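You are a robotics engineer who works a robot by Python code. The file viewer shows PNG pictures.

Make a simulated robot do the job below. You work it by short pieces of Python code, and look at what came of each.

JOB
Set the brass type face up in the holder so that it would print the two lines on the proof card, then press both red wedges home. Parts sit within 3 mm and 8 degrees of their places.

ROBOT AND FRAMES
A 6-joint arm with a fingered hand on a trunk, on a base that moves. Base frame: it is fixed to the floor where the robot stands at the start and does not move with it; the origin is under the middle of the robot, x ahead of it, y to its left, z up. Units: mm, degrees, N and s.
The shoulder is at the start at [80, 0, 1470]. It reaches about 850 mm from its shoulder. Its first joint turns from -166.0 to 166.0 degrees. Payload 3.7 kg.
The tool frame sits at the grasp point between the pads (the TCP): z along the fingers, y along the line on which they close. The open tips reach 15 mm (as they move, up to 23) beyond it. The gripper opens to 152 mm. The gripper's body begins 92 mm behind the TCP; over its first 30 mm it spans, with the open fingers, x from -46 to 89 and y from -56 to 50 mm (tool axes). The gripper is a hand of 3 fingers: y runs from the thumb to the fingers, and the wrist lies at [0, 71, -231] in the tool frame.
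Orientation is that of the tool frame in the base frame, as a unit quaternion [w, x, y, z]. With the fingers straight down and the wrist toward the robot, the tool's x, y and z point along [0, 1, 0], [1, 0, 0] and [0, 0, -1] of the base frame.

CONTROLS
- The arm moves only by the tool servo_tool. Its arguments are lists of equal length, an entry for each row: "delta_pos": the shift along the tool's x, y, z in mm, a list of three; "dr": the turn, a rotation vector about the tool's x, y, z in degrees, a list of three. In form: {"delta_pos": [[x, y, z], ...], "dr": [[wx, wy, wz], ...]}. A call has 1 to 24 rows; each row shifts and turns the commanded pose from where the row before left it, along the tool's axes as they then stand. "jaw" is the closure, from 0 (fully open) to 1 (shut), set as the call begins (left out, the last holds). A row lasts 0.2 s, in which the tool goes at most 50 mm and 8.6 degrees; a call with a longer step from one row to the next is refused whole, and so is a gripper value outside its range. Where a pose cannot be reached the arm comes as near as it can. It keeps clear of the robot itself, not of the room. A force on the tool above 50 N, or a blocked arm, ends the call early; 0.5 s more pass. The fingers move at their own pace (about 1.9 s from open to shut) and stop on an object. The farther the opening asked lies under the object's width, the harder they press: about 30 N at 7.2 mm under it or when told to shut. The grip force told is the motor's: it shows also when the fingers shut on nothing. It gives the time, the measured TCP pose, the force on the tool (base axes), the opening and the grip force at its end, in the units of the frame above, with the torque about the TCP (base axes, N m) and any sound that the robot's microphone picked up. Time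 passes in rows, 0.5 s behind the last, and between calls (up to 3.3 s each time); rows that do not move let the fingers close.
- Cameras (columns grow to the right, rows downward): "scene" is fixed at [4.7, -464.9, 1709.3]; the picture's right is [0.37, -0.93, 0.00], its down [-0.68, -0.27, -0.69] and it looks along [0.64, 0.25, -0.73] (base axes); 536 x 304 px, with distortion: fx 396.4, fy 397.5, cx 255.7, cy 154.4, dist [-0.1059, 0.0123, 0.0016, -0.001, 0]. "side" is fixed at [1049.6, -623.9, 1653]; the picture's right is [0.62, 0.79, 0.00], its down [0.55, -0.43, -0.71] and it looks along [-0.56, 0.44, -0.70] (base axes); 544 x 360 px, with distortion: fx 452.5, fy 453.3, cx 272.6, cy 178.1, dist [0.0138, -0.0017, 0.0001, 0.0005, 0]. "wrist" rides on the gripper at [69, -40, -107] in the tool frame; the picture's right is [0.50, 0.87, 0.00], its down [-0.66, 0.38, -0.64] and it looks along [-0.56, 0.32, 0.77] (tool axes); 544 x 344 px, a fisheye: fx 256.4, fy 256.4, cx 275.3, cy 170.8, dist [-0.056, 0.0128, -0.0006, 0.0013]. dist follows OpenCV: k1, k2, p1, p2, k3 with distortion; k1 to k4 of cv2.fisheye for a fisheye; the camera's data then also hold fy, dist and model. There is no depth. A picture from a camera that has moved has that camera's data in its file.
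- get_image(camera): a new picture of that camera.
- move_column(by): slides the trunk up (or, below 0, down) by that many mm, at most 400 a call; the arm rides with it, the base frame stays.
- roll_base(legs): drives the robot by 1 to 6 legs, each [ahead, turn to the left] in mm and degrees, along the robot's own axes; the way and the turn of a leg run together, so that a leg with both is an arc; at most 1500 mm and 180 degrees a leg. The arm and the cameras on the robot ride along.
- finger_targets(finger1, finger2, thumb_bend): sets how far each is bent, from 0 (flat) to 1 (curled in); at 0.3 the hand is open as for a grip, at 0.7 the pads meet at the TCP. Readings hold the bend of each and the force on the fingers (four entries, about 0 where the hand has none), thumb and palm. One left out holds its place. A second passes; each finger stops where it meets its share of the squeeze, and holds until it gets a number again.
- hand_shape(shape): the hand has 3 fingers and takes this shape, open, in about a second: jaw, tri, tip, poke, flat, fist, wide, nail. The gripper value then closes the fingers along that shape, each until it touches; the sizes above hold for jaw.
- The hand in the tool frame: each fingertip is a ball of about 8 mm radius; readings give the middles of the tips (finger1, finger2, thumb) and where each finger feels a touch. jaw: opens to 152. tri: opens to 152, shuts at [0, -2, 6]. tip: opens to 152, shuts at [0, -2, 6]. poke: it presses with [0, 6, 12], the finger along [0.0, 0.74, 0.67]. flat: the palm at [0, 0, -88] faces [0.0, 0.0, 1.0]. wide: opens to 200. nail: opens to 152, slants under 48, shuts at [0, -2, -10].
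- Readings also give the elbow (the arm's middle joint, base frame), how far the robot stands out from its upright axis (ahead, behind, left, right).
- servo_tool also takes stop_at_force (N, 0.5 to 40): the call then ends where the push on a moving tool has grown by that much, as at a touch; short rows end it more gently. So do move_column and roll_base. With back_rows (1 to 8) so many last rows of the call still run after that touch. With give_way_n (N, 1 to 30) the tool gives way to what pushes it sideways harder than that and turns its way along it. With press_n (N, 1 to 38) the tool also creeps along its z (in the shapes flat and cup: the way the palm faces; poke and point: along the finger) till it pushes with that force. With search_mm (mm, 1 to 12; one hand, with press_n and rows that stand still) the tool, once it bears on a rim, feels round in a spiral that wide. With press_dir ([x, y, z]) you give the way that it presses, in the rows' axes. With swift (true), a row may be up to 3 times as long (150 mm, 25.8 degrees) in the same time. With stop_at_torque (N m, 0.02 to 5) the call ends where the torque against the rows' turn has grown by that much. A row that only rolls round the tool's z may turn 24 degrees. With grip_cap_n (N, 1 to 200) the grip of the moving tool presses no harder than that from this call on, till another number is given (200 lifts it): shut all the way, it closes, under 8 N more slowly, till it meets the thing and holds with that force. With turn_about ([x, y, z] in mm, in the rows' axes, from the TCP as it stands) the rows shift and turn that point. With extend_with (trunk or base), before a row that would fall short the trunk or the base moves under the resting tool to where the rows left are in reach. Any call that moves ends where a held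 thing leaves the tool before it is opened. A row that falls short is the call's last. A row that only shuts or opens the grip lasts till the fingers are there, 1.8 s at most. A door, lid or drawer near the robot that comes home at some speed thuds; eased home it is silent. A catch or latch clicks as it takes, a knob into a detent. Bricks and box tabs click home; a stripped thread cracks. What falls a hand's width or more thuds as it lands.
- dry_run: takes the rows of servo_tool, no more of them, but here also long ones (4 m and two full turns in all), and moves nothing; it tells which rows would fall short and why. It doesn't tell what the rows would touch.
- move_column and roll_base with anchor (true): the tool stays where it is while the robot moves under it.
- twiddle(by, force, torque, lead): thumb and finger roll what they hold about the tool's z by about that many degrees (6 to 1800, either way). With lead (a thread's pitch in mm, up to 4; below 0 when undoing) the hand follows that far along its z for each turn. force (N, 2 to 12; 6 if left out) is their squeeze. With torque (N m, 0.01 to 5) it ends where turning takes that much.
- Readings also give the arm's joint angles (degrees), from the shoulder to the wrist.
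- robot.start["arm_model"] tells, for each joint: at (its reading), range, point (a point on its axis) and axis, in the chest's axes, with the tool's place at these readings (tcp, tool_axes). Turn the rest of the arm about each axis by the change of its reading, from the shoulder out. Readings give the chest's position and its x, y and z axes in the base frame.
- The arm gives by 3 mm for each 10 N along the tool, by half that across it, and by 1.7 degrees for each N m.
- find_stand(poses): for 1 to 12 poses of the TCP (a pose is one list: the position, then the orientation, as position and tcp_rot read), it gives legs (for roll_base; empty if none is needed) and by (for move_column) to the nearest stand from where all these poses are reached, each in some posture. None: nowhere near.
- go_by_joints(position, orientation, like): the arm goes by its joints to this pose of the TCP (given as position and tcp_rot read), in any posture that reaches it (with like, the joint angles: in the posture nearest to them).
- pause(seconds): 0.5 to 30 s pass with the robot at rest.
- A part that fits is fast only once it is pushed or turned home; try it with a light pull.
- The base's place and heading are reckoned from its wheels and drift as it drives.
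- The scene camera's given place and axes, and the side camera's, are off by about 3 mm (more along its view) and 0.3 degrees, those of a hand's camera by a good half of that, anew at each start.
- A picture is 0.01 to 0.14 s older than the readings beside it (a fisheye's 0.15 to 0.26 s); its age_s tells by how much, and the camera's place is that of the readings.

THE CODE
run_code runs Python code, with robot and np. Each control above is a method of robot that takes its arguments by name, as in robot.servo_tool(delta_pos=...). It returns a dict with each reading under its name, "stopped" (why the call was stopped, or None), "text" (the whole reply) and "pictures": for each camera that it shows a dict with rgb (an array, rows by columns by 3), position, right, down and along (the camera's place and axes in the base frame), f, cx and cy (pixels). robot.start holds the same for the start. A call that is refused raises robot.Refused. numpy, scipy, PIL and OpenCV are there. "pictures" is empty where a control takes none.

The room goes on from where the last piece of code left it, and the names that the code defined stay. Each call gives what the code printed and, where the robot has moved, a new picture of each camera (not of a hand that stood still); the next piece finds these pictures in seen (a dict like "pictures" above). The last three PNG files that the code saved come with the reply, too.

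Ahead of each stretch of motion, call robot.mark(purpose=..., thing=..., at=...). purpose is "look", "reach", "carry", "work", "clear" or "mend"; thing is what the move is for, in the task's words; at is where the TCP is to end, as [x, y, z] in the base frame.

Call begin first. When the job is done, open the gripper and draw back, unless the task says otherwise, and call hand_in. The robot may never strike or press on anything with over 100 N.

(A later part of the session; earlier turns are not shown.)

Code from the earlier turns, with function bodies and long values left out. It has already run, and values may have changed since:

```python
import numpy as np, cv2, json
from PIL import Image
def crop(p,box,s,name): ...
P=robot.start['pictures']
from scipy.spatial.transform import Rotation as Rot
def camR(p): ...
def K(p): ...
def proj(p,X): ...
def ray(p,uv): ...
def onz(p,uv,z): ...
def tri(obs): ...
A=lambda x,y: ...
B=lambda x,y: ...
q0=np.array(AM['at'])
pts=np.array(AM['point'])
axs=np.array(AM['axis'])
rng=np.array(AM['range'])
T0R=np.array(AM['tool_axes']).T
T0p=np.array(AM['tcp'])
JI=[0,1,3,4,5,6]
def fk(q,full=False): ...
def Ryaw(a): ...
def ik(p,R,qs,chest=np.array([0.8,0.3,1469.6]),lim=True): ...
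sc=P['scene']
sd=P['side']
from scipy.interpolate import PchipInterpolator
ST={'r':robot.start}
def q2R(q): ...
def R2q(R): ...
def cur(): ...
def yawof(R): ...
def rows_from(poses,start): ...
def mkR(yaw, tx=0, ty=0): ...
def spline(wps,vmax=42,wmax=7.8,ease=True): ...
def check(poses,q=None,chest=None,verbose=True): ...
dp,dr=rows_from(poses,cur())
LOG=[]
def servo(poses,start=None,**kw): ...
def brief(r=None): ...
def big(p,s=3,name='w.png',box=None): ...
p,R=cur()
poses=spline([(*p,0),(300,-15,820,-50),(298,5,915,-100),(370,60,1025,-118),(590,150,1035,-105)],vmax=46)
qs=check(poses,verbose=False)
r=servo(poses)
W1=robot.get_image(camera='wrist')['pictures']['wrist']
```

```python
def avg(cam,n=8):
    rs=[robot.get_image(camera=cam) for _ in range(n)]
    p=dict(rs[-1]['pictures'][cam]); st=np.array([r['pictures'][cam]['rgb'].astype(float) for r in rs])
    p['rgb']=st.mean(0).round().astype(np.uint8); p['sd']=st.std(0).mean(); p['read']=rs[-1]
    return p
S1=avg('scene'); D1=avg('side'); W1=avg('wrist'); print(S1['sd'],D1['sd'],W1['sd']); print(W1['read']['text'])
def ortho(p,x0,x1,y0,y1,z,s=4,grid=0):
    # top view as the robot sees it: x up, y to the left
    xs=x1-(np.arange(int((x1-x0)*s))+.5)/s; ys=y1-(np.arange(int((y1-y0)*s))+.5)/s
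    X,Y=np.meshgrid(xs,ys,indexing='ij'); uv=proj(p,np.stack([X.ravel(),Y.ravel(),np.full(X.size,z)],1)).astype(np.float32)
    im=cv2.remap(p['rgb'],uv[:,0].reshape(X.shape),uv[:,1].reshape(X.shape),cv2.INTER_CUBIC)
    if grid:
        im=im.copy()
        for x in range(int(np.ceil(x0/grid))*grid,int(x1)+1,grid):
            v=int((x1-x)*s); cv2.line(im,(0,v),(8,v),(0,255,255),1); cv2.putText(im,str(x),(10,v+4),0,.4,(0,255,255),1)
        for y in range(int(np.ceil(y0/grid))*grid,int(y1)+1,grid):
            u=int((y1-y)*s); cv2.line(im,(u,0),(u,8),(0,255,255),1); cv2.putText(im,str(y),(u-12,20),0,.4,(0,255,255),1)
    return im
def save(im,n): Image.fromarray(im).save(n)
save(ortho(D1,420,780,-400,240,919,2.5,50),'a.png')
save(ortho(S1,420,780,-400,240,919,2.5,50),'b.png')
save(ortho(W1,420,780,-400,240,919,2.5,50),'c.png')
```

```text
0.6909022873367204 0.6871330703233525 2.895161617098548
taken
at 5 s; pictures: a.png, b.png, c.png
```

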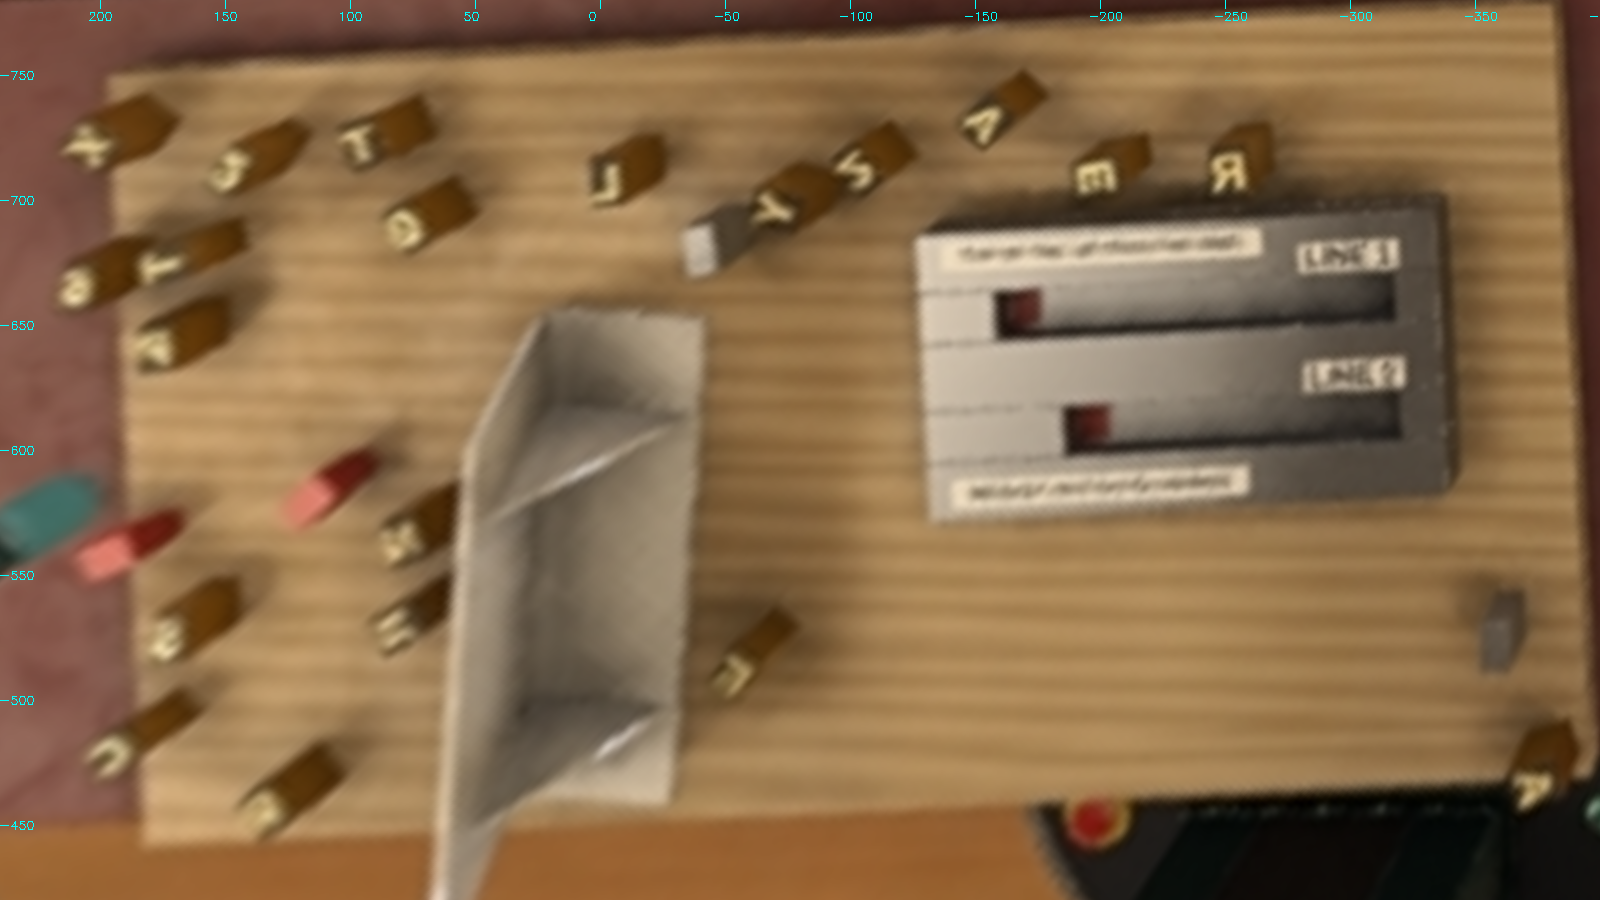

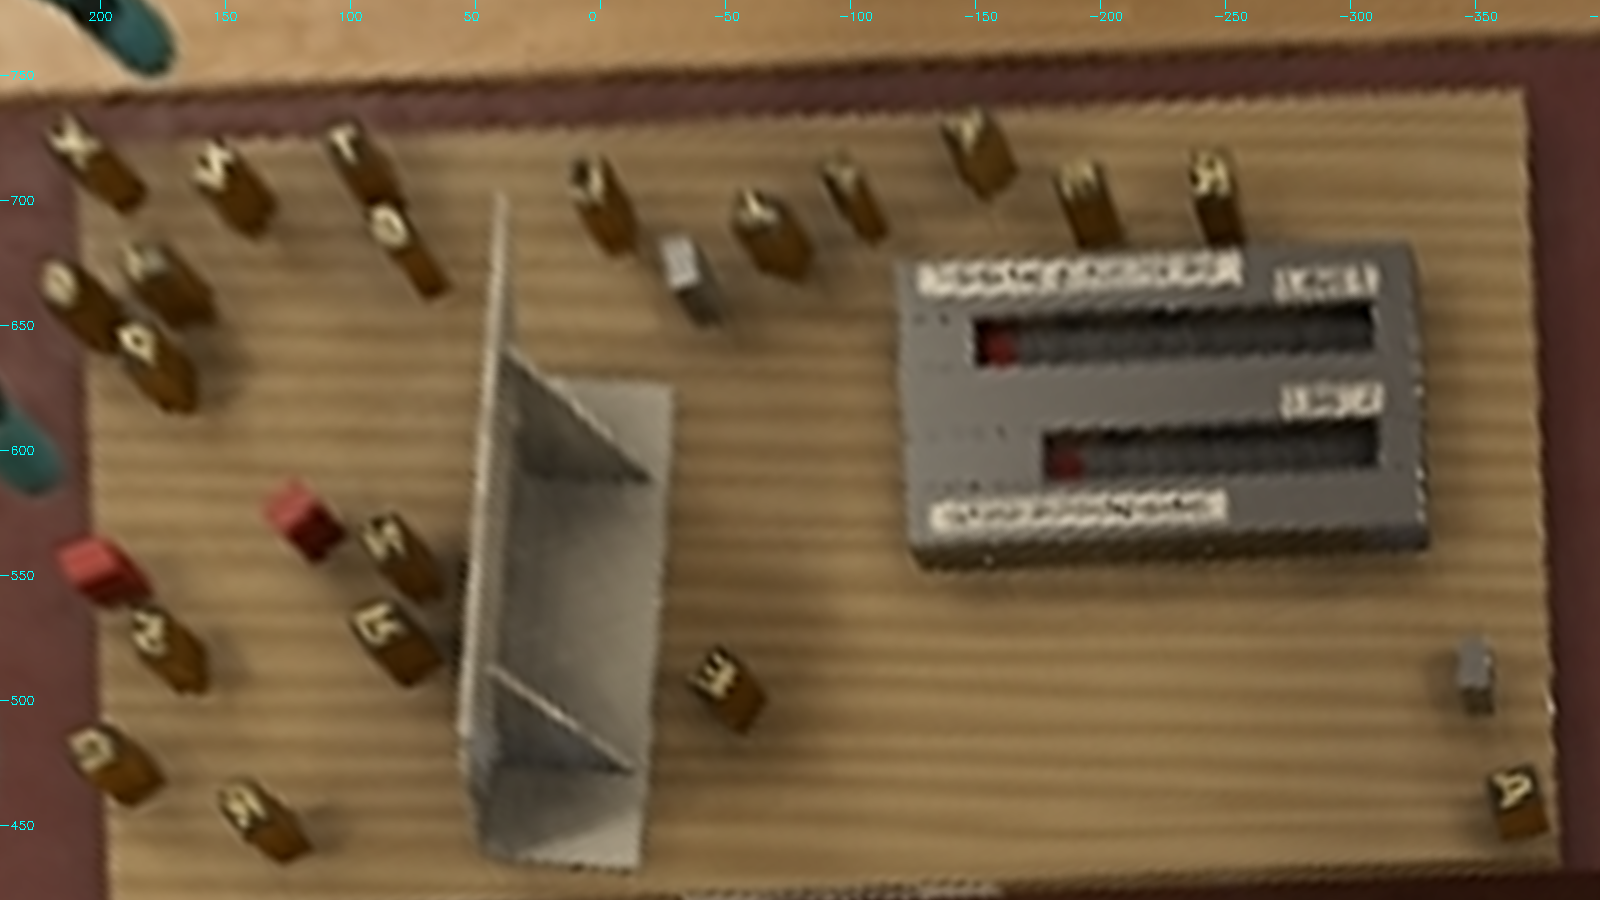

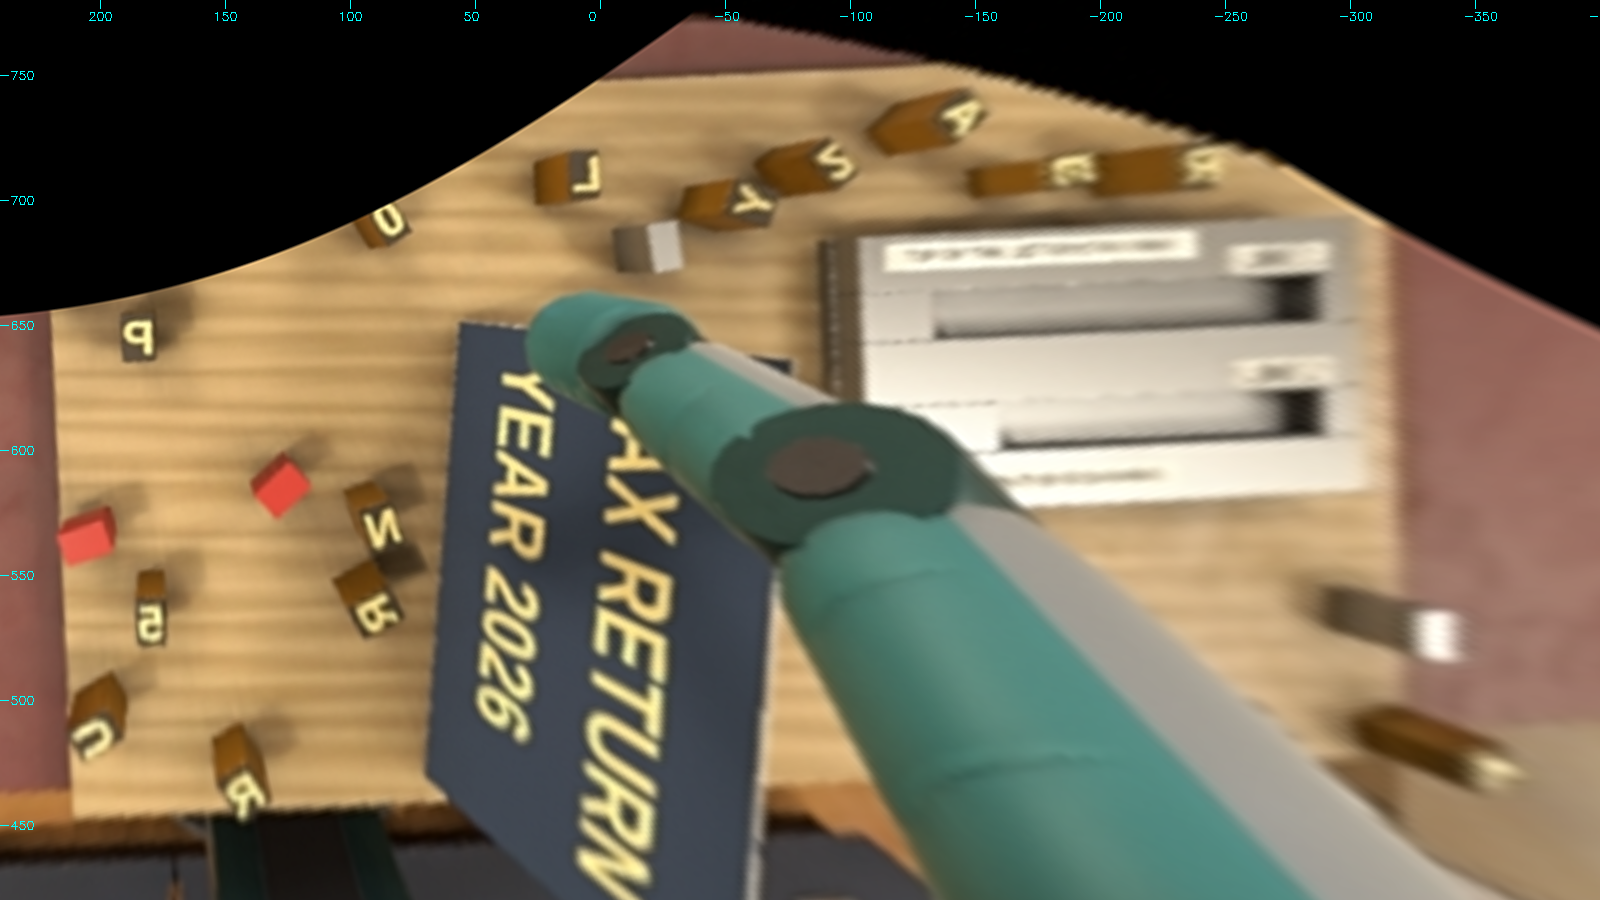

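```python
S1=avg('scene',16); D1=avg('side',16); W1=avg('wrist',16)
def a2b(u,v,s=2.5,x1=780,y1=240): return np.array([x1-v/s,y1-u/s,919.])
raw={'X':((90,147),(73,142),None),'2b':((229,173),(215,165),None),'Ta':((360,146),(345,143),None),'0':((403,231),(387,226),(388,220)),
'6':((78,288),(60,283),None),'Tb':((160,268),(147,263),None),'P':((155,350),(137,343),(138,338)),'L':((606,182),(588,178),(586,175)),'sp1':((700,252),(680,258),(665,246)),
'Y':((772,210),(757,210),(752,203)),'2a':((853,172),(840,178),(834,162)),'Aa':((983,125),(967,130),(962,117)),'Ea':((1096,177),(1077,180),(1073,168)),'Ra':((1229,173),(1211,175),(1203,164)),
'Eb':((735,677),(716,672),None),'sp2':((1497,647),(1475,660),(1438,635)),'Ab':((1531,790),(1513,787),(1493,768)),
'N':((402,544),(381,538),(381,528)),'Rb':((396,630),(376,622),(378,613)),'Rc':((263,815),(243,803),(245,796)),'5':((168,642),(149,632),(151,623)),'U':((110,757),(92,750),(93,740)),
'w1':((103,560),(85,555),(85,541)),'w2':((307,505),(290,503),(277,490))}
OBS={}
for k,v in raw.items():
    o=[(c,proj(c,a2b(*uv))[0]) for c,uv in zip((D1,S1,W1),v) if uv]
    OBS[k]=o; print(k,*tri(o))
def tiles(keys,cams,cent,half=16,s=6):
    rows=[]
    for ci,c in enumerate(cams):
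        row=[]
        for k in keys:
            X=cent(k,ci)
            im=np.zeros((2*half*s,2*half*s,3),np.uint8) if X is None else ortho(c,X[0]-half,X[0]+half,X[1]-half,X[1]+half,X[2],s).copy()
            cv2.putText(im,k,(3,14),0,.5,(0,255,255),1); row.append(im)
        rows.append(np.hstack(row))
    return np.vstack(rows)
ks=list(raw); cen=lambda k,ci:(a2b(*raw[k][ci]) if raw[k][ci] else None)
for i,n in enumerate('abc'): save(tiles(ks[8*i:8*i+8],(D1,S1,W1),cen),n+'.png')
```

```text
X [720.92 207.27 919.37] [array([ 0.8, -0.8]), array([0.5, 0.6])]
2b [711.06 150.12 920.4 ] [array([ 0.7, -0.7]), array([0.5, 0.6])]
Ta [721.2   99.3  918.88] [array([ 0.8, -0.7]), array([0.5, 0.6])]
0 [689.37  83.42 918.  ] [array([ 1.8, -0.2]), array([0.5, 0.5]), array([0., 3.])]
6 [664.45 212.15 919.51] [array([ 0.8, -0.8]), array([0.6, 0.7])]
Tb [672.75 178.1  919.72] [array([ 0.6, -0.6]), array([0.4, 0.5])]
P [641.92 183.41 917.98] [array([ 2. , -0.2]), array([0.4, 0.6]), array([0.9, 3.2])]
L [708.38   3.02 917.24] [array([ 1.9, -0.3]), array([0.5, 0.7]), array([0.2, 2.1])]
sp1 [679.31 -32.13 913.85] [array([ 2.1, -0.1]), array([0.6, 0.7]), array([0. , 2.5])]
Y [696.91 -64.06 916.75] [array([ 1.7, -0.1]), array([0.6, 0.5]), array([-0.2,  1.9])]
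2a [712.22 -96.68 916.22] [array([1.7, 0.1]), array([ 0.8, -0. ]), array([-1.1,  2.2])]
Aa [ 730.83 -148.28  916.34] [array([ 1.9, -0.2]), array([0.9, 0.1]), array([-0.9,  1.8])]
Ea [ 710.21 -193.2   916.51] [array([ 2.1, -0.3]), array([1.1, 0.3]), array([-0.8,  1.7])]
Ra [ 712.05 -246.73  916.36] [array([ 2.2, -0.1]), array([1. , 0.4]), array([-0.6,  1.6])]
Eb [509.02 -50.54 919.86] [array([ 1.1, -0.9]), array([1. , 0.9])]
sp2 [ 519.15 -352.86  912.44] [array([ 2.2, -0. ]), array([1.4, 0.9]), array([-0.2,  1.1])]
Ab [ 465.93 -368.47  916.2 ] [array([2.2, 0.5]), array([1.4, 0.8]), array([-0.4,  1.5])]
N [564.11  85.3  916.62] [array([2.1, 0.1]), array([0.8, 1. ]), array([0. , 3.3])]
Rb [529.97  86.82 917.23] [array([2. , 0.1]), array([0.8, 1. ]), array([-0. ,  3.1])]
Rc [456.37 140.06 917.62] [array([2. , 0.1]), array([0.4, 1.3]), array([0.8, 2.6])]
5 [525.72 178.33 917.24] [array([2.1, 0.2]), array([0.5, 1. ]), array([0.6, 3.5])]
U [478.7  201.88 916.81] [array([1.8, 0.1]), array([0.3, 1. ]), array([0.8, 2.5])]
w1 [558.03 205.36 916.1 ] [array([2.1, 0.3]), array([0.5, 0.8]), array([0.5, 4. ])]
w2 [579.1  125.54 914.25] [array([2.3, 0.3]), array([-0.,  1.]), array([1.8, 3.5])]
Traceback (most recent call last):
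  File "code8", line 25, in <module>
    for i,n in enumerate('abc'): save(tiles(ks[8*i:8*i+8],(D1,S1,W1),cen),n+'.png')
                                      ~~~~~^^^^^^^^^^^^^^^^^^^^^^^^^^^^^^
  File "code8", line 23, in tiles
    return np.vstack(rows)
           ~~~~~~~~~^^^^^^
ValueError: all the input array dimensions except for the concatenation axis must match exactly, but along dimension 1, the array at index 0 has size 1535 and the array at index 1 has size 1536
at 5 s; pictures: a.png, b.png
```

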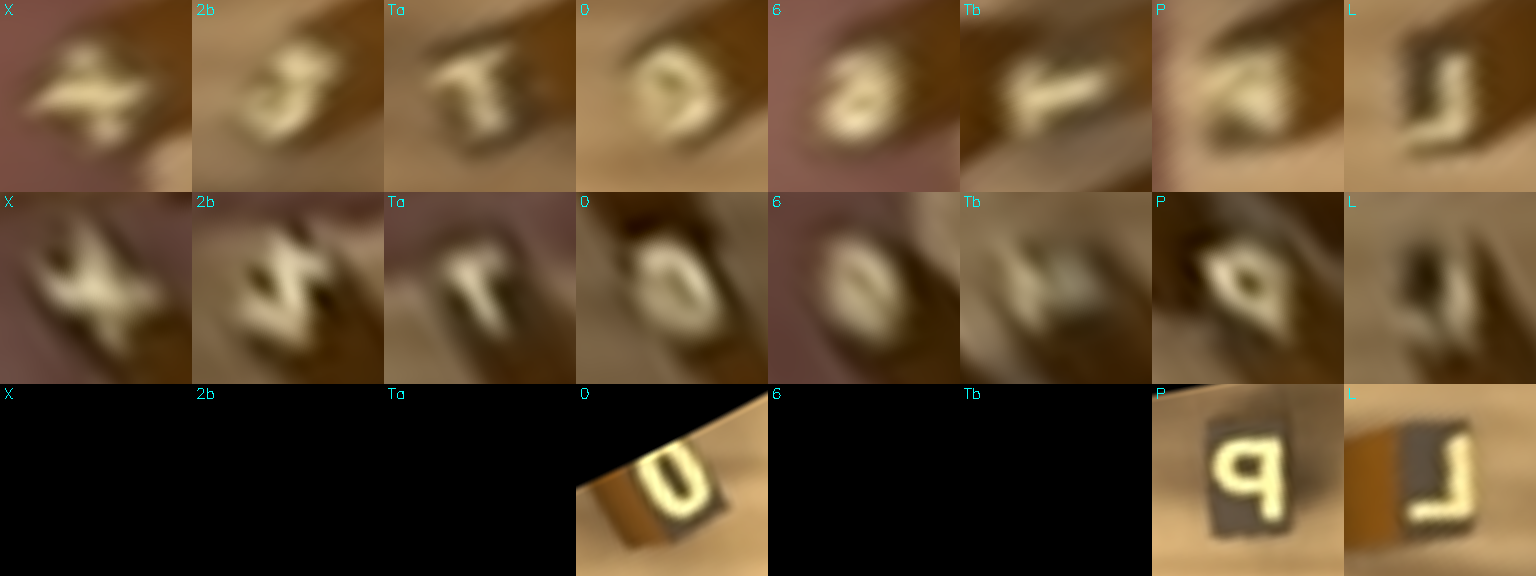

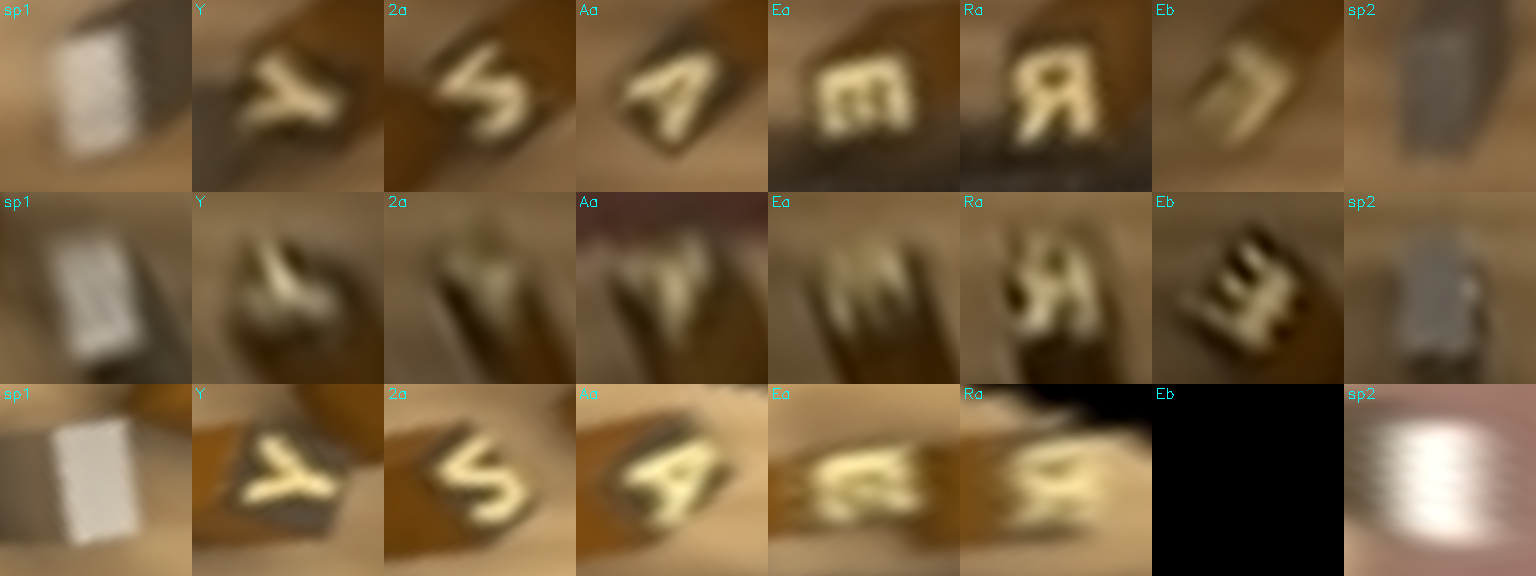

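```python
def ortho(p,x0,x1,y0,y1,z,s=4,grid=0):
    xs=x1-(np.arange(int(round((x1-x0)*s)))+.5)/s; ys=y1-(np.arange(int(round((y1-y0)*s)))+.5)/s
    X,Y=np.meshgrid(xs,ys,indexing='ij'); uv=proj(p,np.stack([X.ravel(),Y.ravel(),np.full(X.size,z)],1)).astype(np.float32)
    im=cv2.remap(p['rgb'],uv[:,0].reshape(X.shape),uv[:,1].reshape(X.shape),cv2.INTER_CUBIC)
    if grid:
        im=im.copy()
        for x in range(int(np.ceil(x0/grid))*grid,int(x1)+1,grid):
            v=int((x1-x)*s); cv2.line(im,(0,v),(8,v),(0,255,255),1); cv2.putText(im,str(x),(10,v+4),0,.4,(0,255,255),1)
        for y in range(int(np.ceil(y0/grid))*grid,int(y1)+1,grid):
            u=int((y1-y)*s); cv2.line(im,(u,0),(u,8),(0,255,255),1); cv2.putText(im,str(y),(u-12,20),0,.4,(0,255,255),1)
    return im
save(tiles(ks[16:],(D1,S1,W1),cen),'a.png')
W0=P['wrist']
save(ortho(W0,-100,700,-700,400,0,1,100),'b.png')
save(ortho(D1,560,700,-345,-115,907,6,20),'c.png')
for uv in [(250,125),(222,205),(207,260),(280,65),(310,15)]: print(onz(W0,uv,0))
```

```text
[ 459.74 -451.94    0.  ]
[ 543.04 -959.62    0.  ]
[  663.25 -1596.51     0.  ]
[ 436.28 -171.49    0.  ]
[426.7   47.63   0.  ]
at 5 s; pictures: a.png, b.png, c.png
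```

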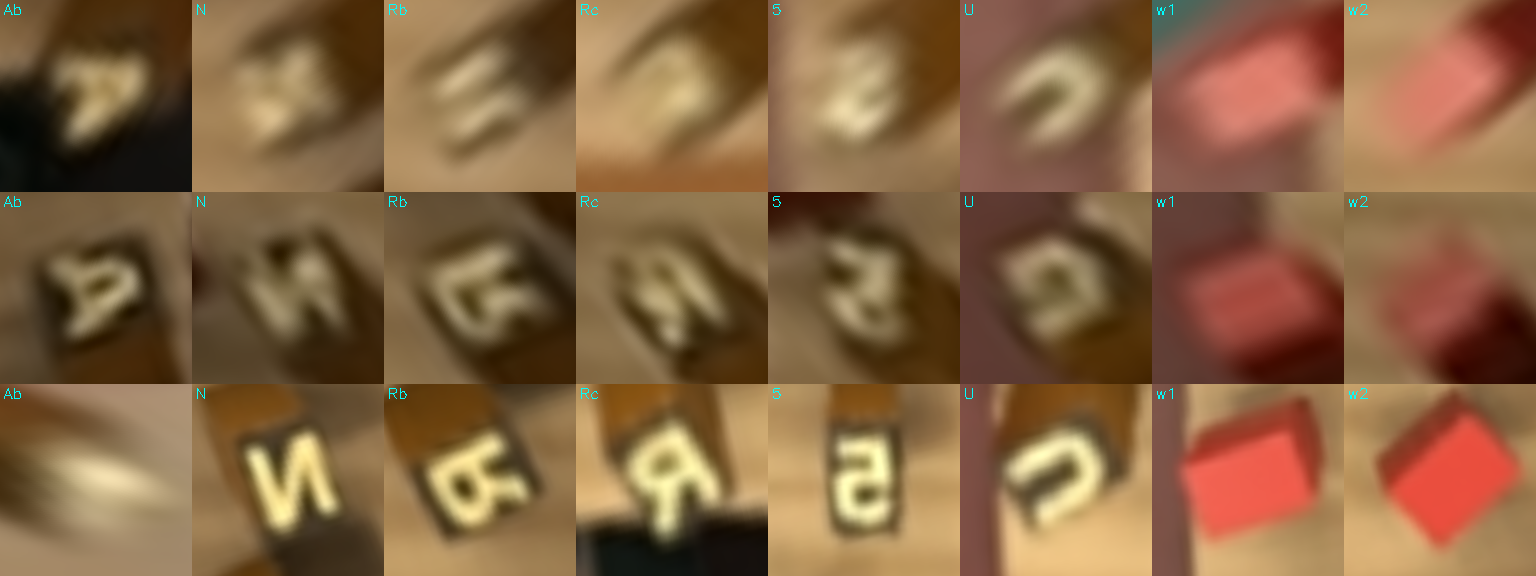

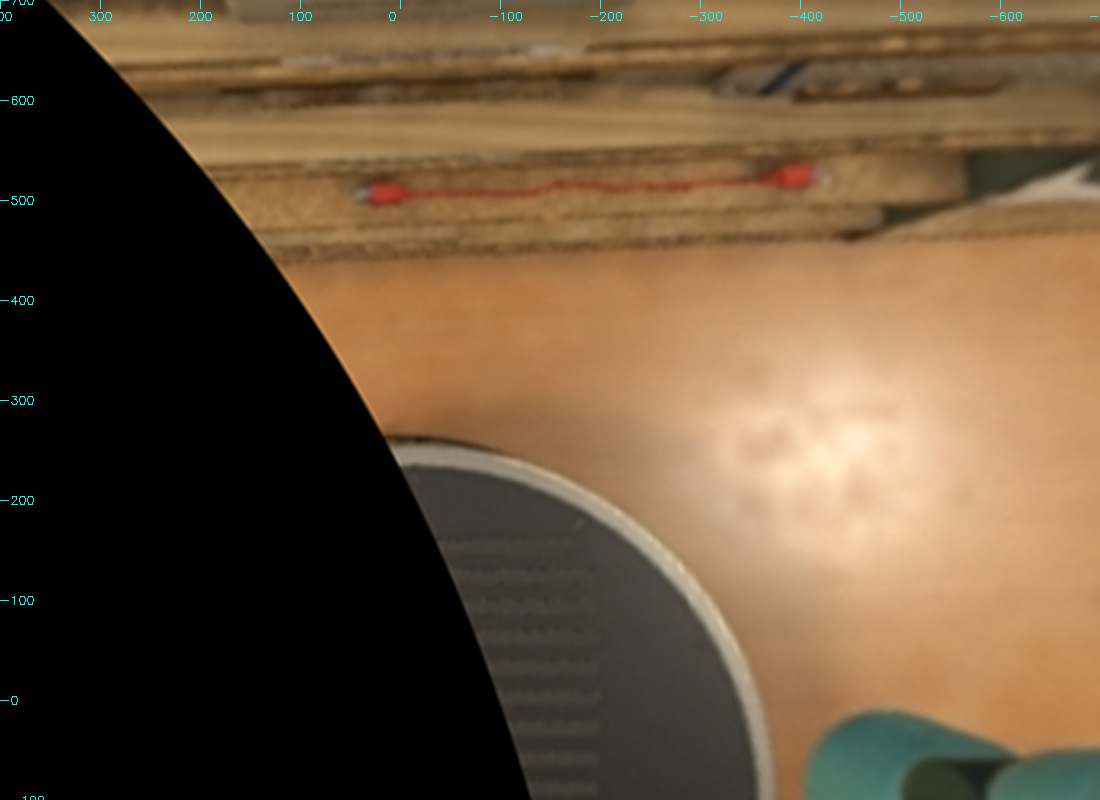

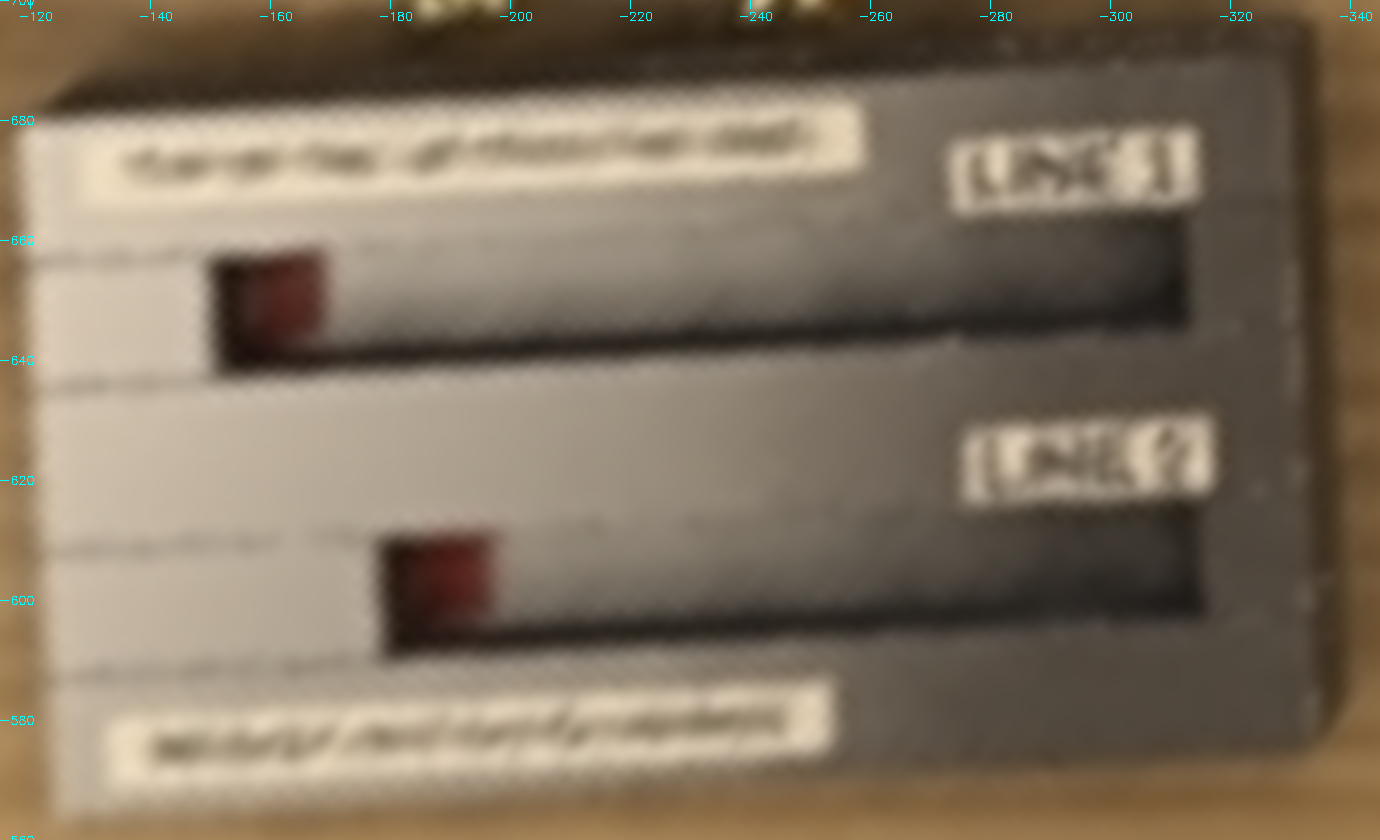

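```python
US={'T':np.array([0,-1.,0]),'F1':np.array([.866,.5,0]),'F2':np.array([-.866,.5,0])}
GP={'zs':13.,'zp':6.,'rs':32.,'rp':4.1}
def gframe(s):
    u=US[s]; z=np.array([0,0,1.]); a=u*GP['rs']+z*GP['zs']; b=-u*GP['rp']+z*GP['zp']
    e=(a-b)/np.linalg.norm(a-b); d=z-e*(z@e); d/=np.linalg.norm(d)
    return (a+b)/2,np.stack([e,np.cross(d,e),d],1)
def toolpose(s,c,phi):
    o,G=gframe(s); e=np.array([np.cos(np.radians(phi)),np.sin(np.radians(phi)),0]); d=np.array([0,0,-1.])
    R=np.stack([e,np.cross(d,e),d],1)@G.T
    return np.asarray(c,float)-R@o,R
# closed-form-ish fast IK by Newton
def ikn(p,R,q,chest,it=25):
    q=np.array(q,float)
    for _ in range(it):
        Rr=np.eye(3); t=np.zeros(3); Z=[];O=[]
        for i in JI:
            a=axs[i]/np.linalg.norm(axs[i]); Z.append(Rr@a); O.append(Rr@pts[i]+t)
            th=np.radians(q[i]-q0[i]); Kx=np.array([[0,-a[2],a[1]],[a[2],0,-a[0]],[-a[1],a[0],0]]); Ri=np.eye(3)+np.sin(th)*Kx+(1-np.cos(th))*Kx@Kx
            t=Rr@(pts[i]-Ri@pts[i])+t; Rr=Rr@Ri
        pp=Rr@T0p+t; RR=Rr@T0R; E=R@RR.T
        er=np.r_[p-chest-pp,200*cv2.Rodrigues(E)[0].ravel()]
        if np.linalg.norm(er)<.05: break
        Z=np.array(Z);O=np.array(O); J=np.vstack([np.cross(Z,pp-O).T,200*Z.T])
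        dq=np.linalg.solve(J.T@J+25*np.eye(6),J.T@er); m=np.abs(dq).max()
        if m>.5: dq*=.5/m
        q[JI]+=np.degrees(dq)
    return q,np.linalg.norm(er)
def solve(p,R,chest):
    w=p+R@np.array([0,71,-231.])-chest-np.array([80,0,0]); az=np.degrees(np.arctan2(w[1],w[0]))
    rel=(yawof(R)-az+180)%360-180
    q,e=ikn(p,R,[-az,30,0,75,-40*np.sin(np.radians(rel)),-90,-rel],chest)
    q[6]=(q[6]+180)%360-180
    m=min((q-rng[:,0])[JI].min(),(rng[:,1]-q)[JI].min(),q[3]-22)
    return q,(m if e<.5 else -99)
PC={'Ta':(721,99,25),'Aa':(731,-148,-42),'X':(721,207,45),'sp1':(679,-32,8),'Ra':(712,-247,3),'Ea':(710,-193,95),'Tb':(673,178,100),'U':(479,202,122),'Rb':(530,87,120),'N':(564,85,20),
'Y':(697,-64,72),'Eb':(509,-50,-35),'Ab':(466,-368,-72),'Rc':(456,140,28),'sp2':(519,-353,0),'2a':(712,-97,-140),'0':(689,83,30),'2b':(711,150,150),'6':(664,212,0),'6r':(664,212,180),'w1':(558,205,-70),'w2':(579,125,-48)}
OPT=[('T',0),('F1',180),('F2',0),('F2',180)]
for bx,cz in [(120,1470),(120,1420),(120,1370)]:
    ch=np.array([bx,0,cz]); print('--- base',bx,cz)
    for nm,c in [('L1 start',(656,-305)),('L1 end',(648,-155)),('L2 start',(608,-308)),('L2 end',(602,-185))]:
        print(nm,[ (s,o,int(min(solve(*toolpose(s,(*c,z),3+o),ch)[1] for z in (915,950))),int(solve(*toolpose(s,(*c,915),3+o),ch)[0][6])) for s,o in OPT])
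    for k,(x,y,th) in PC.items():
        print(k,[ (s,o,int(min(solve(*toolpose(s,(x,y,z),th+o),ch)[1] for z in (912,950))),int(solve(*toolpose(s,(x,y,912),th+o),ch)[0][6])) for s,o in OPT])
```

```text
--- base 120 1470
L1 start [('T', 0, 35, 117), ('F1', 180, -99, -122), ('F2', 0, 22, -82), ('F2', 180, -99, 69)]
L1 end [('T', 0, 25, 141), ('F1', 180, 30, -130), ('F2', 0, 14, -75), ('F2', 180, -99, 85)]
L2 start [('T', 0, 47, 117), ('F1', 180, 20, -146), ('F2', 0, 28, -89), ('F2', 180, -99, 66)]
L2 end [('T', 0, 33, 134), ('F1', 180, 29, -138), ('F2', 0, 15, -81), ('F2', 180, 14, 89)]
Ta [('T', 0, 15, 152), ('F1', 180, -99, -103), ('F2', 0, 18, -61), ('F2', 180, -99, 84)]
Aa [('T', 0, 34, -131), ('F1', 180, -99, -77), ('F2', 0, -99, -15), ('F2', 180, -99, 116)]
X [('T', 0, 30, 135), ('F1', 180, -99, -115), ('F2', 0, -1, -62), ('F2', 180, -99, 79)]
sp1 [('T', 0, 11, 158), ('F1', 180, 19, -118), ('F2', 0, 9, -64), ('F2', 180, -99, 92)]
Ra [('T', 0, 31, 125), ('F1', 180, -99, -121), ('F2', 0, -99, -65), ('F2', 180, -99, 76)]
Ea [('T', 0, -99, 39), ('F1', 180, 29, 112), ('F2', 0, -6, 176), ('F2', 180, -99, 12)]
Tb [('T', 0, 6, 73), ('F1', 180, 10, 161), ('F2', 0, 35, -133), ('F2', 180, -99, 40)]
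U [('T', 0, 3, 83), ('F1', 180, 15, 155), ('F2', 0, 24, -146), ('F2', 180, -20, 47)]
Rb [('T', 0, -7, 69), ('F1', 180, 33, 132), ('F2', 0, 1, -170), ('F2', 180, -25, 26)]
N [('T', 0, 3, 166), ('F1', 180, 20, -122), ('F2', 0, -1, -63), ('F2', 180, 14, 111)]
Y [('T', 0, 10, 75), ('F1', 180, 10, 161), ('F2', 0, 35, -133), ('F2', 180, -99, 40)]
Eb [('T', 0, 25, -130), ('F1', 180, 1, -99), ('F2', 0, -21, -30), ('F2', 180, 24, 138)]
Ab [('T', 0, 20, -148), ('F1', 180, 17, -95), ('F2', 0, -6, -36), ('F2', 180, 33, 127)]
Rc [('T', 0, -6, -178), ('F1', 180, 11, -117), ('F2', 0, -9, -55), ('F2', 180, 12, 118)]
sp2 [('T', 0, 39, 110), ('F1', 180, 10, -158), ('F2', 0, 29, -99), ('F2', 180, -99, 59)]
2a [('T', 0, -99, -30), ('F1', 180, -99, -1), ('F2', 0, -99, 59), ('F2', 180, 35, -99)]
0 [('T', 0, 23, 143), ('F1', 180, 15, -124), ('F2', 0, 16, -71), ('F2', 180, -99, 78)]
2b [('T', 0, -99, 27), ('F1', 180, 32, 93), ('F2', 0, 9, 150), ('F2', 180, -99, -1)]
6 [('T', 0, 29, -136), ('F1', 180, -99, -76), ('F2', 0, -8, -20), ('F2', 180, 6, 125)]
6r [('T', 0, -99, 15), ('F1', 180, 20, 74), ('F2', 0, 6, 125), ('F2', 180, -8, -20)]
w1 [('T', 0, 1, -69), ('F1', 180, -16, -29), ('F2', 0, -10, 48), ('F2', 180, 32, -137)]
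w2 [('T', 0, 20, -97), ('F1', 180, -7, -62), ('F2', 0, -20, 15), ('F2', 180, -7, -179)]
--- base 120 1420
L1 start [('T', 0, 40, 126), ('F1', 180, 12, -143), ('F2', 0, 23, -89), ('F2', 180, -99, 71)]
L1 end [('T', 0, 20, 147), ('F1', 180, 29, -136), ('F2', 0, 6, -81), ('F2', 180, 13, 96)]
L2 start [('T', 0, 39, 125), ('F1', 180, 16, -152), ('F2', 0, 20, -96), ('F2', 180, -99, 68)]
L2 end [('T', 0, 27, 140), ('F1', 180, 24, -143), ('F2', 0, 6, -88), ('F2', 180, 5, 96)]
Ta [('T', 0, 11, 157), ('F1', 180, 0, -118), ('F2', 0, 9, -68), ('F2', 180, -99, 86)]
Aa [('T', 0, 28, -139), ('F1', 180, -99, -78), ('F2', 0, -99, -21), ('F2', 180, -99, 122)]
X [('T', 0, 24, 142), ('F1', 180, -99, -125), ('F2', 0, 18, -74), ('F2', 180, -99, 81)]
sp1 [('T', 0, 8, 161), ('F1', 180, 26, -126), ('F2', 0, 1, -70), ('F2', 180, 18, 104)]
Ra [('T', 0, 32, 134), ('F1', 180, -99, -120), ('F2', 0, 23, -78), ('F2', 180, -99, 77)]
Ea [('T', 0, -99, 41), ('F1', 180, 36, 117), ('F2', 0, -7, 179), ('F2', 180, -99, 12)]
Tb [('T', 0, 16, 86), ('F1', 180, 10, 161), ('F2', 0, 33, -136), ('F2', 180, -99, 43)]
U [('T', 0, -2, 92), ('F1', 180, 14, 156), ('F2', 0, 22, -148), ('F2', 180, -30, 51)]
Rb [('T', 0, -14, 79), ('F1', 180, 24, 135), ('F2', 0, 2, -169), ('F2', 180, -35, 28)]
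N [('T', 0, 1, 168), ('F1', 180, 12, -128), ('F2', 0, -9, -70), ('F2', 180, 6, 117)]
Y [('T', 0, 16, 87), ('F1', 180, 10, 161), ('F2', 0, 32, -136), ('F2', 180, -99, 43)]
Eb [('T', 0, 16, -137), ('F1', 180, -6, -106), ('F2', 0, -30, -37), ('F2', 180, 15, 143)]
Ab [('T', 0, 15, -153), ('F1', 180, 11, -103), ('F2', 0, -14, -42), ('F2', 180, 25, 134)]
Rc [('T', 0, -6, -178), ('F1', 180, 3, -124), ('F2', 0, -18, -63), ('F2', 180, 4, 125)]
sp2 [('T', 0, 31, 118), ('F1', 180, 6, -162), ('F2', 0, 20, -105), ('F2', 180, 4, 73)]
2a [('T', 0, -99, -34), ('F1', 180, -99, 0), ('F2', 0, -99, 60), ('F2', 180, 26, -105)]
0 [('T', 0, 19, 149), ('F1', 180, 32, -132), ('F2', 0, 8, -77), ('F2', 180, 0, 91)]
2b [('T', 0, -99, 30), ('F1', 180, 26, 100), ('F2', 0, 10, 157), ('F2', 180, -99, -3)]
6 [('T', 0, 24, -143), ('F1', 180, -99, -77), ('F2', 0, -8, -30), ('F2', 180, 27, 135)]
6r [('T', 0, -99, 17), ('F1', 180, 11, 80), ('F2', 0, 27, 135), ('F2', 180, -8, -30)]
w1 [('T', 0, -4, -78), ('F1', 180, -26, -32), ('F2', 0, -20, 53), ('F2', 180, 28, -140)]
w2 [('T', 0, 13, -105), ('F1', 180, -16, -67), ('F2', 0, -30, 15), ('F2', 180, -5, -177)]
--- base 120 1370
L1 start [('T', 0, 34, 133), ('F1', 180, 18, -150), ('F2', 0, 15, -95), ('F2', 180, -99, 73)]
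L1 end [('T', 0, 16, 152), ('F1', 180, 21, -142), ('F2', 0, 0, -87), ('F2', 180, 5, 103)]
L2 start [('T', 0, 32, 132), ('F1', 180, 12, -156), ('F2', 0, 12, -101), ('F2', 180, -99, 78)]
L2 end [('T', 0, 21, 146), ('F1', 180, 18, -148), ('F2', 0, 0, -94), ('F2', 180, -1, 102)]
Ta [('T', 0, 9, 160), ('F1', 180, 22, -128), ('F2', 0, 2, -75), ('F2', 180, -99, 92)]
Aa [('T', 0, 23, -144), ('F1', 180, -99, -80), ('F2', 0, -7, -27), ('F2', 180, 17, 137)]
X [('T', 0, 20, 148), ('F1', 180, 3, -131), ('F2', 0, 11, -80), ('F2', 180, -99, 83)]
sp1 [('T', 0, 5, 164), ('F1', 180, 18, -132), ('F2', 0, -5, -77), ('F2', 180, 10, 111)]
Ra [('T', 0, 26, 141), ('F1', 180, 0, -135), ('F2', 0, 14, -85), ('F2', 180, -99, 79)]
Ea [('T', 0, -99, 45), ('F1', 180, 27, 122), ('F2', 0, -6, -178), ('F2', 180, -99, 12)]
Tb [('T', 0, 10, 95), ('F1', 180, 10, 161), ('F2', 0, 27, -139), ('F2', 180, -99, 45)]
U [('T', 0, -7, 102), ('F1', 180, 13, 157), ('F2', 0, 15, -149), ('F2', 180, -38, 58)]
Rb [('T', 0, -19, 89), ('F1', 180, 13, 138), ('F2', 0, 3, -168), ('F2', 180, -45, 31)]
N [('T', 0, 0, 170), ('F1', 180, 4, -134), ('F2', 0, -17, -78), ('F2', 180, 0, 124)]
Y [('T', 0, 10, 96), ('F1', 180, 9, 161), ('F2', 0, 27, -139), ('F2', 180, -9, 46)]
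Eb [('T', 0, 7, -144), ('F1', 180, -13, -113), ('F2', 0, -38, -47), ('F2', 180, 6, 149)]
Ab [('T', 0, 12, -157), ('F1', 180, 3, -109), ('F2', 0, -22, -49), ('F2', 180, 17, 139)]
Rc [('T', 0, -7, -178), ('F1', 180, -4, -131), ('F2', 0, -26, -73), ('F2', 180, -4, 132)]
sp2 [('T', 0, 24, 125), ('F1', 180, 3, -165), ('F2', 0, 12, -110), ('F2', 180, -4, 81)]
2a [('T', 0, -99, -39), ('F1', 180, -16, 2), ('F2', 0, -99, 64), ('F2', 180, 18, -110)]
0 [('T', 0, 15, 153), ('F1', 180, 23, -138), ('F2', 0, 0, -84), ('F2', 180, 10, 101)]
2b [('T', 0, -99, 35), ('F1', 180, 18, 105), ('F2', 0, 7, 162), ('F2', 180, -12, -6)]
6 [('T', 0, 20, -148), ('F1', 180, 8, -94), ('F2', 0, -16, -36), ('F2', 180, 27, 141)]
6r [('T', 0, -99, 20), ('F1', 180, 4, 86), ('F2', 0, 27, 141), ('F2', 180, -16, -36)]
w1 [('T', 0, -10, -88), ('F1', 180, -35, -34), ('F2', 0, -28, 58), ('F2', 180, 18, -142)]
w2 [('T', 0, 7, -113), ('F1', 180, -24, -74), ('F2', 0, -39, 15), ('F2', 180, -3, -175)]
at 5 s; pictures: none, as the robot has not moved
```

```python
robot.mark(purpose='reach',thing='brass type T',at=[713,150,1037])
r=robot.roll_base(legs=[[120,0]]); ST['r']=r; brief(); print(r['text'])
W2=avg('wrist',12); S2=avg('scene',8); D2=avg('side',8)
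print(W2['position'])
big(W2)
save(ortho(W2,620,760,40,240,917,7,20),'a.png')
```

```text
t 7.2 pos [716.5, 148.8, 1036.1] yaw -105.2 z [ 0. -0. -1.] F [-0.8, -0.3, 0.2] w 152.2 ff 0.1 stop None
   q [-9.3, 38.7, 0.0, 67.9, 35.9, -87.9, 119.2] tips [[73.2, 41.8, 5.9], [-73.5, 41.9, 5.9], [-0.3, -83.2, 5.6]] bend [0.3, 0.3, 0.3] [0.0, 0.1, 0.0, 0.0, 0.0, 0.0]
time: 7.2
position: [716.5, 148.8, 1036.1]
tcp_rot: [0.0, 0.991, -0.132, 0.001]
force: [-0.8, -0.3, 0.2]
wrist_torque: [-0.01, 0.0, 0.01]
gripper_width: 152.2
finger_force: 0.1
shape: jaw
bend: [0.3, 0.3, 0.3]
finger forces: [0.0, 0.1, 0.0, 0.0, 0.0, 0.0]
fingertips: [[73.2, 41.8, 5.9], [-73.5, 41.9, 5.9], [-0.3, -83.2, 5.6]]
joint angles: [-9.3, 38.7, 0.0, 67.9, 35.9, -87.9, 119.2]
elbow: [438.7, 38.7, 1225.9]
trunk travel left (down, up): [-830.0, 10.0]
robot x, y, heading: [123.5, -2.5, 0.1]
stands out: [699.0, 268.0, 304.0, 304.0]
chest position: [123.0, -0.6, 1471.0]
chest axes: [[1.0, 0.0008, 0.0005], [-0.0008, 1.0, 0.0], [-0.0005, 0.0, 1.0]]
[ 792.9  170.4 1143.4]
at 7 s; pictures: scene, wrist, side, w.png, a.png
```

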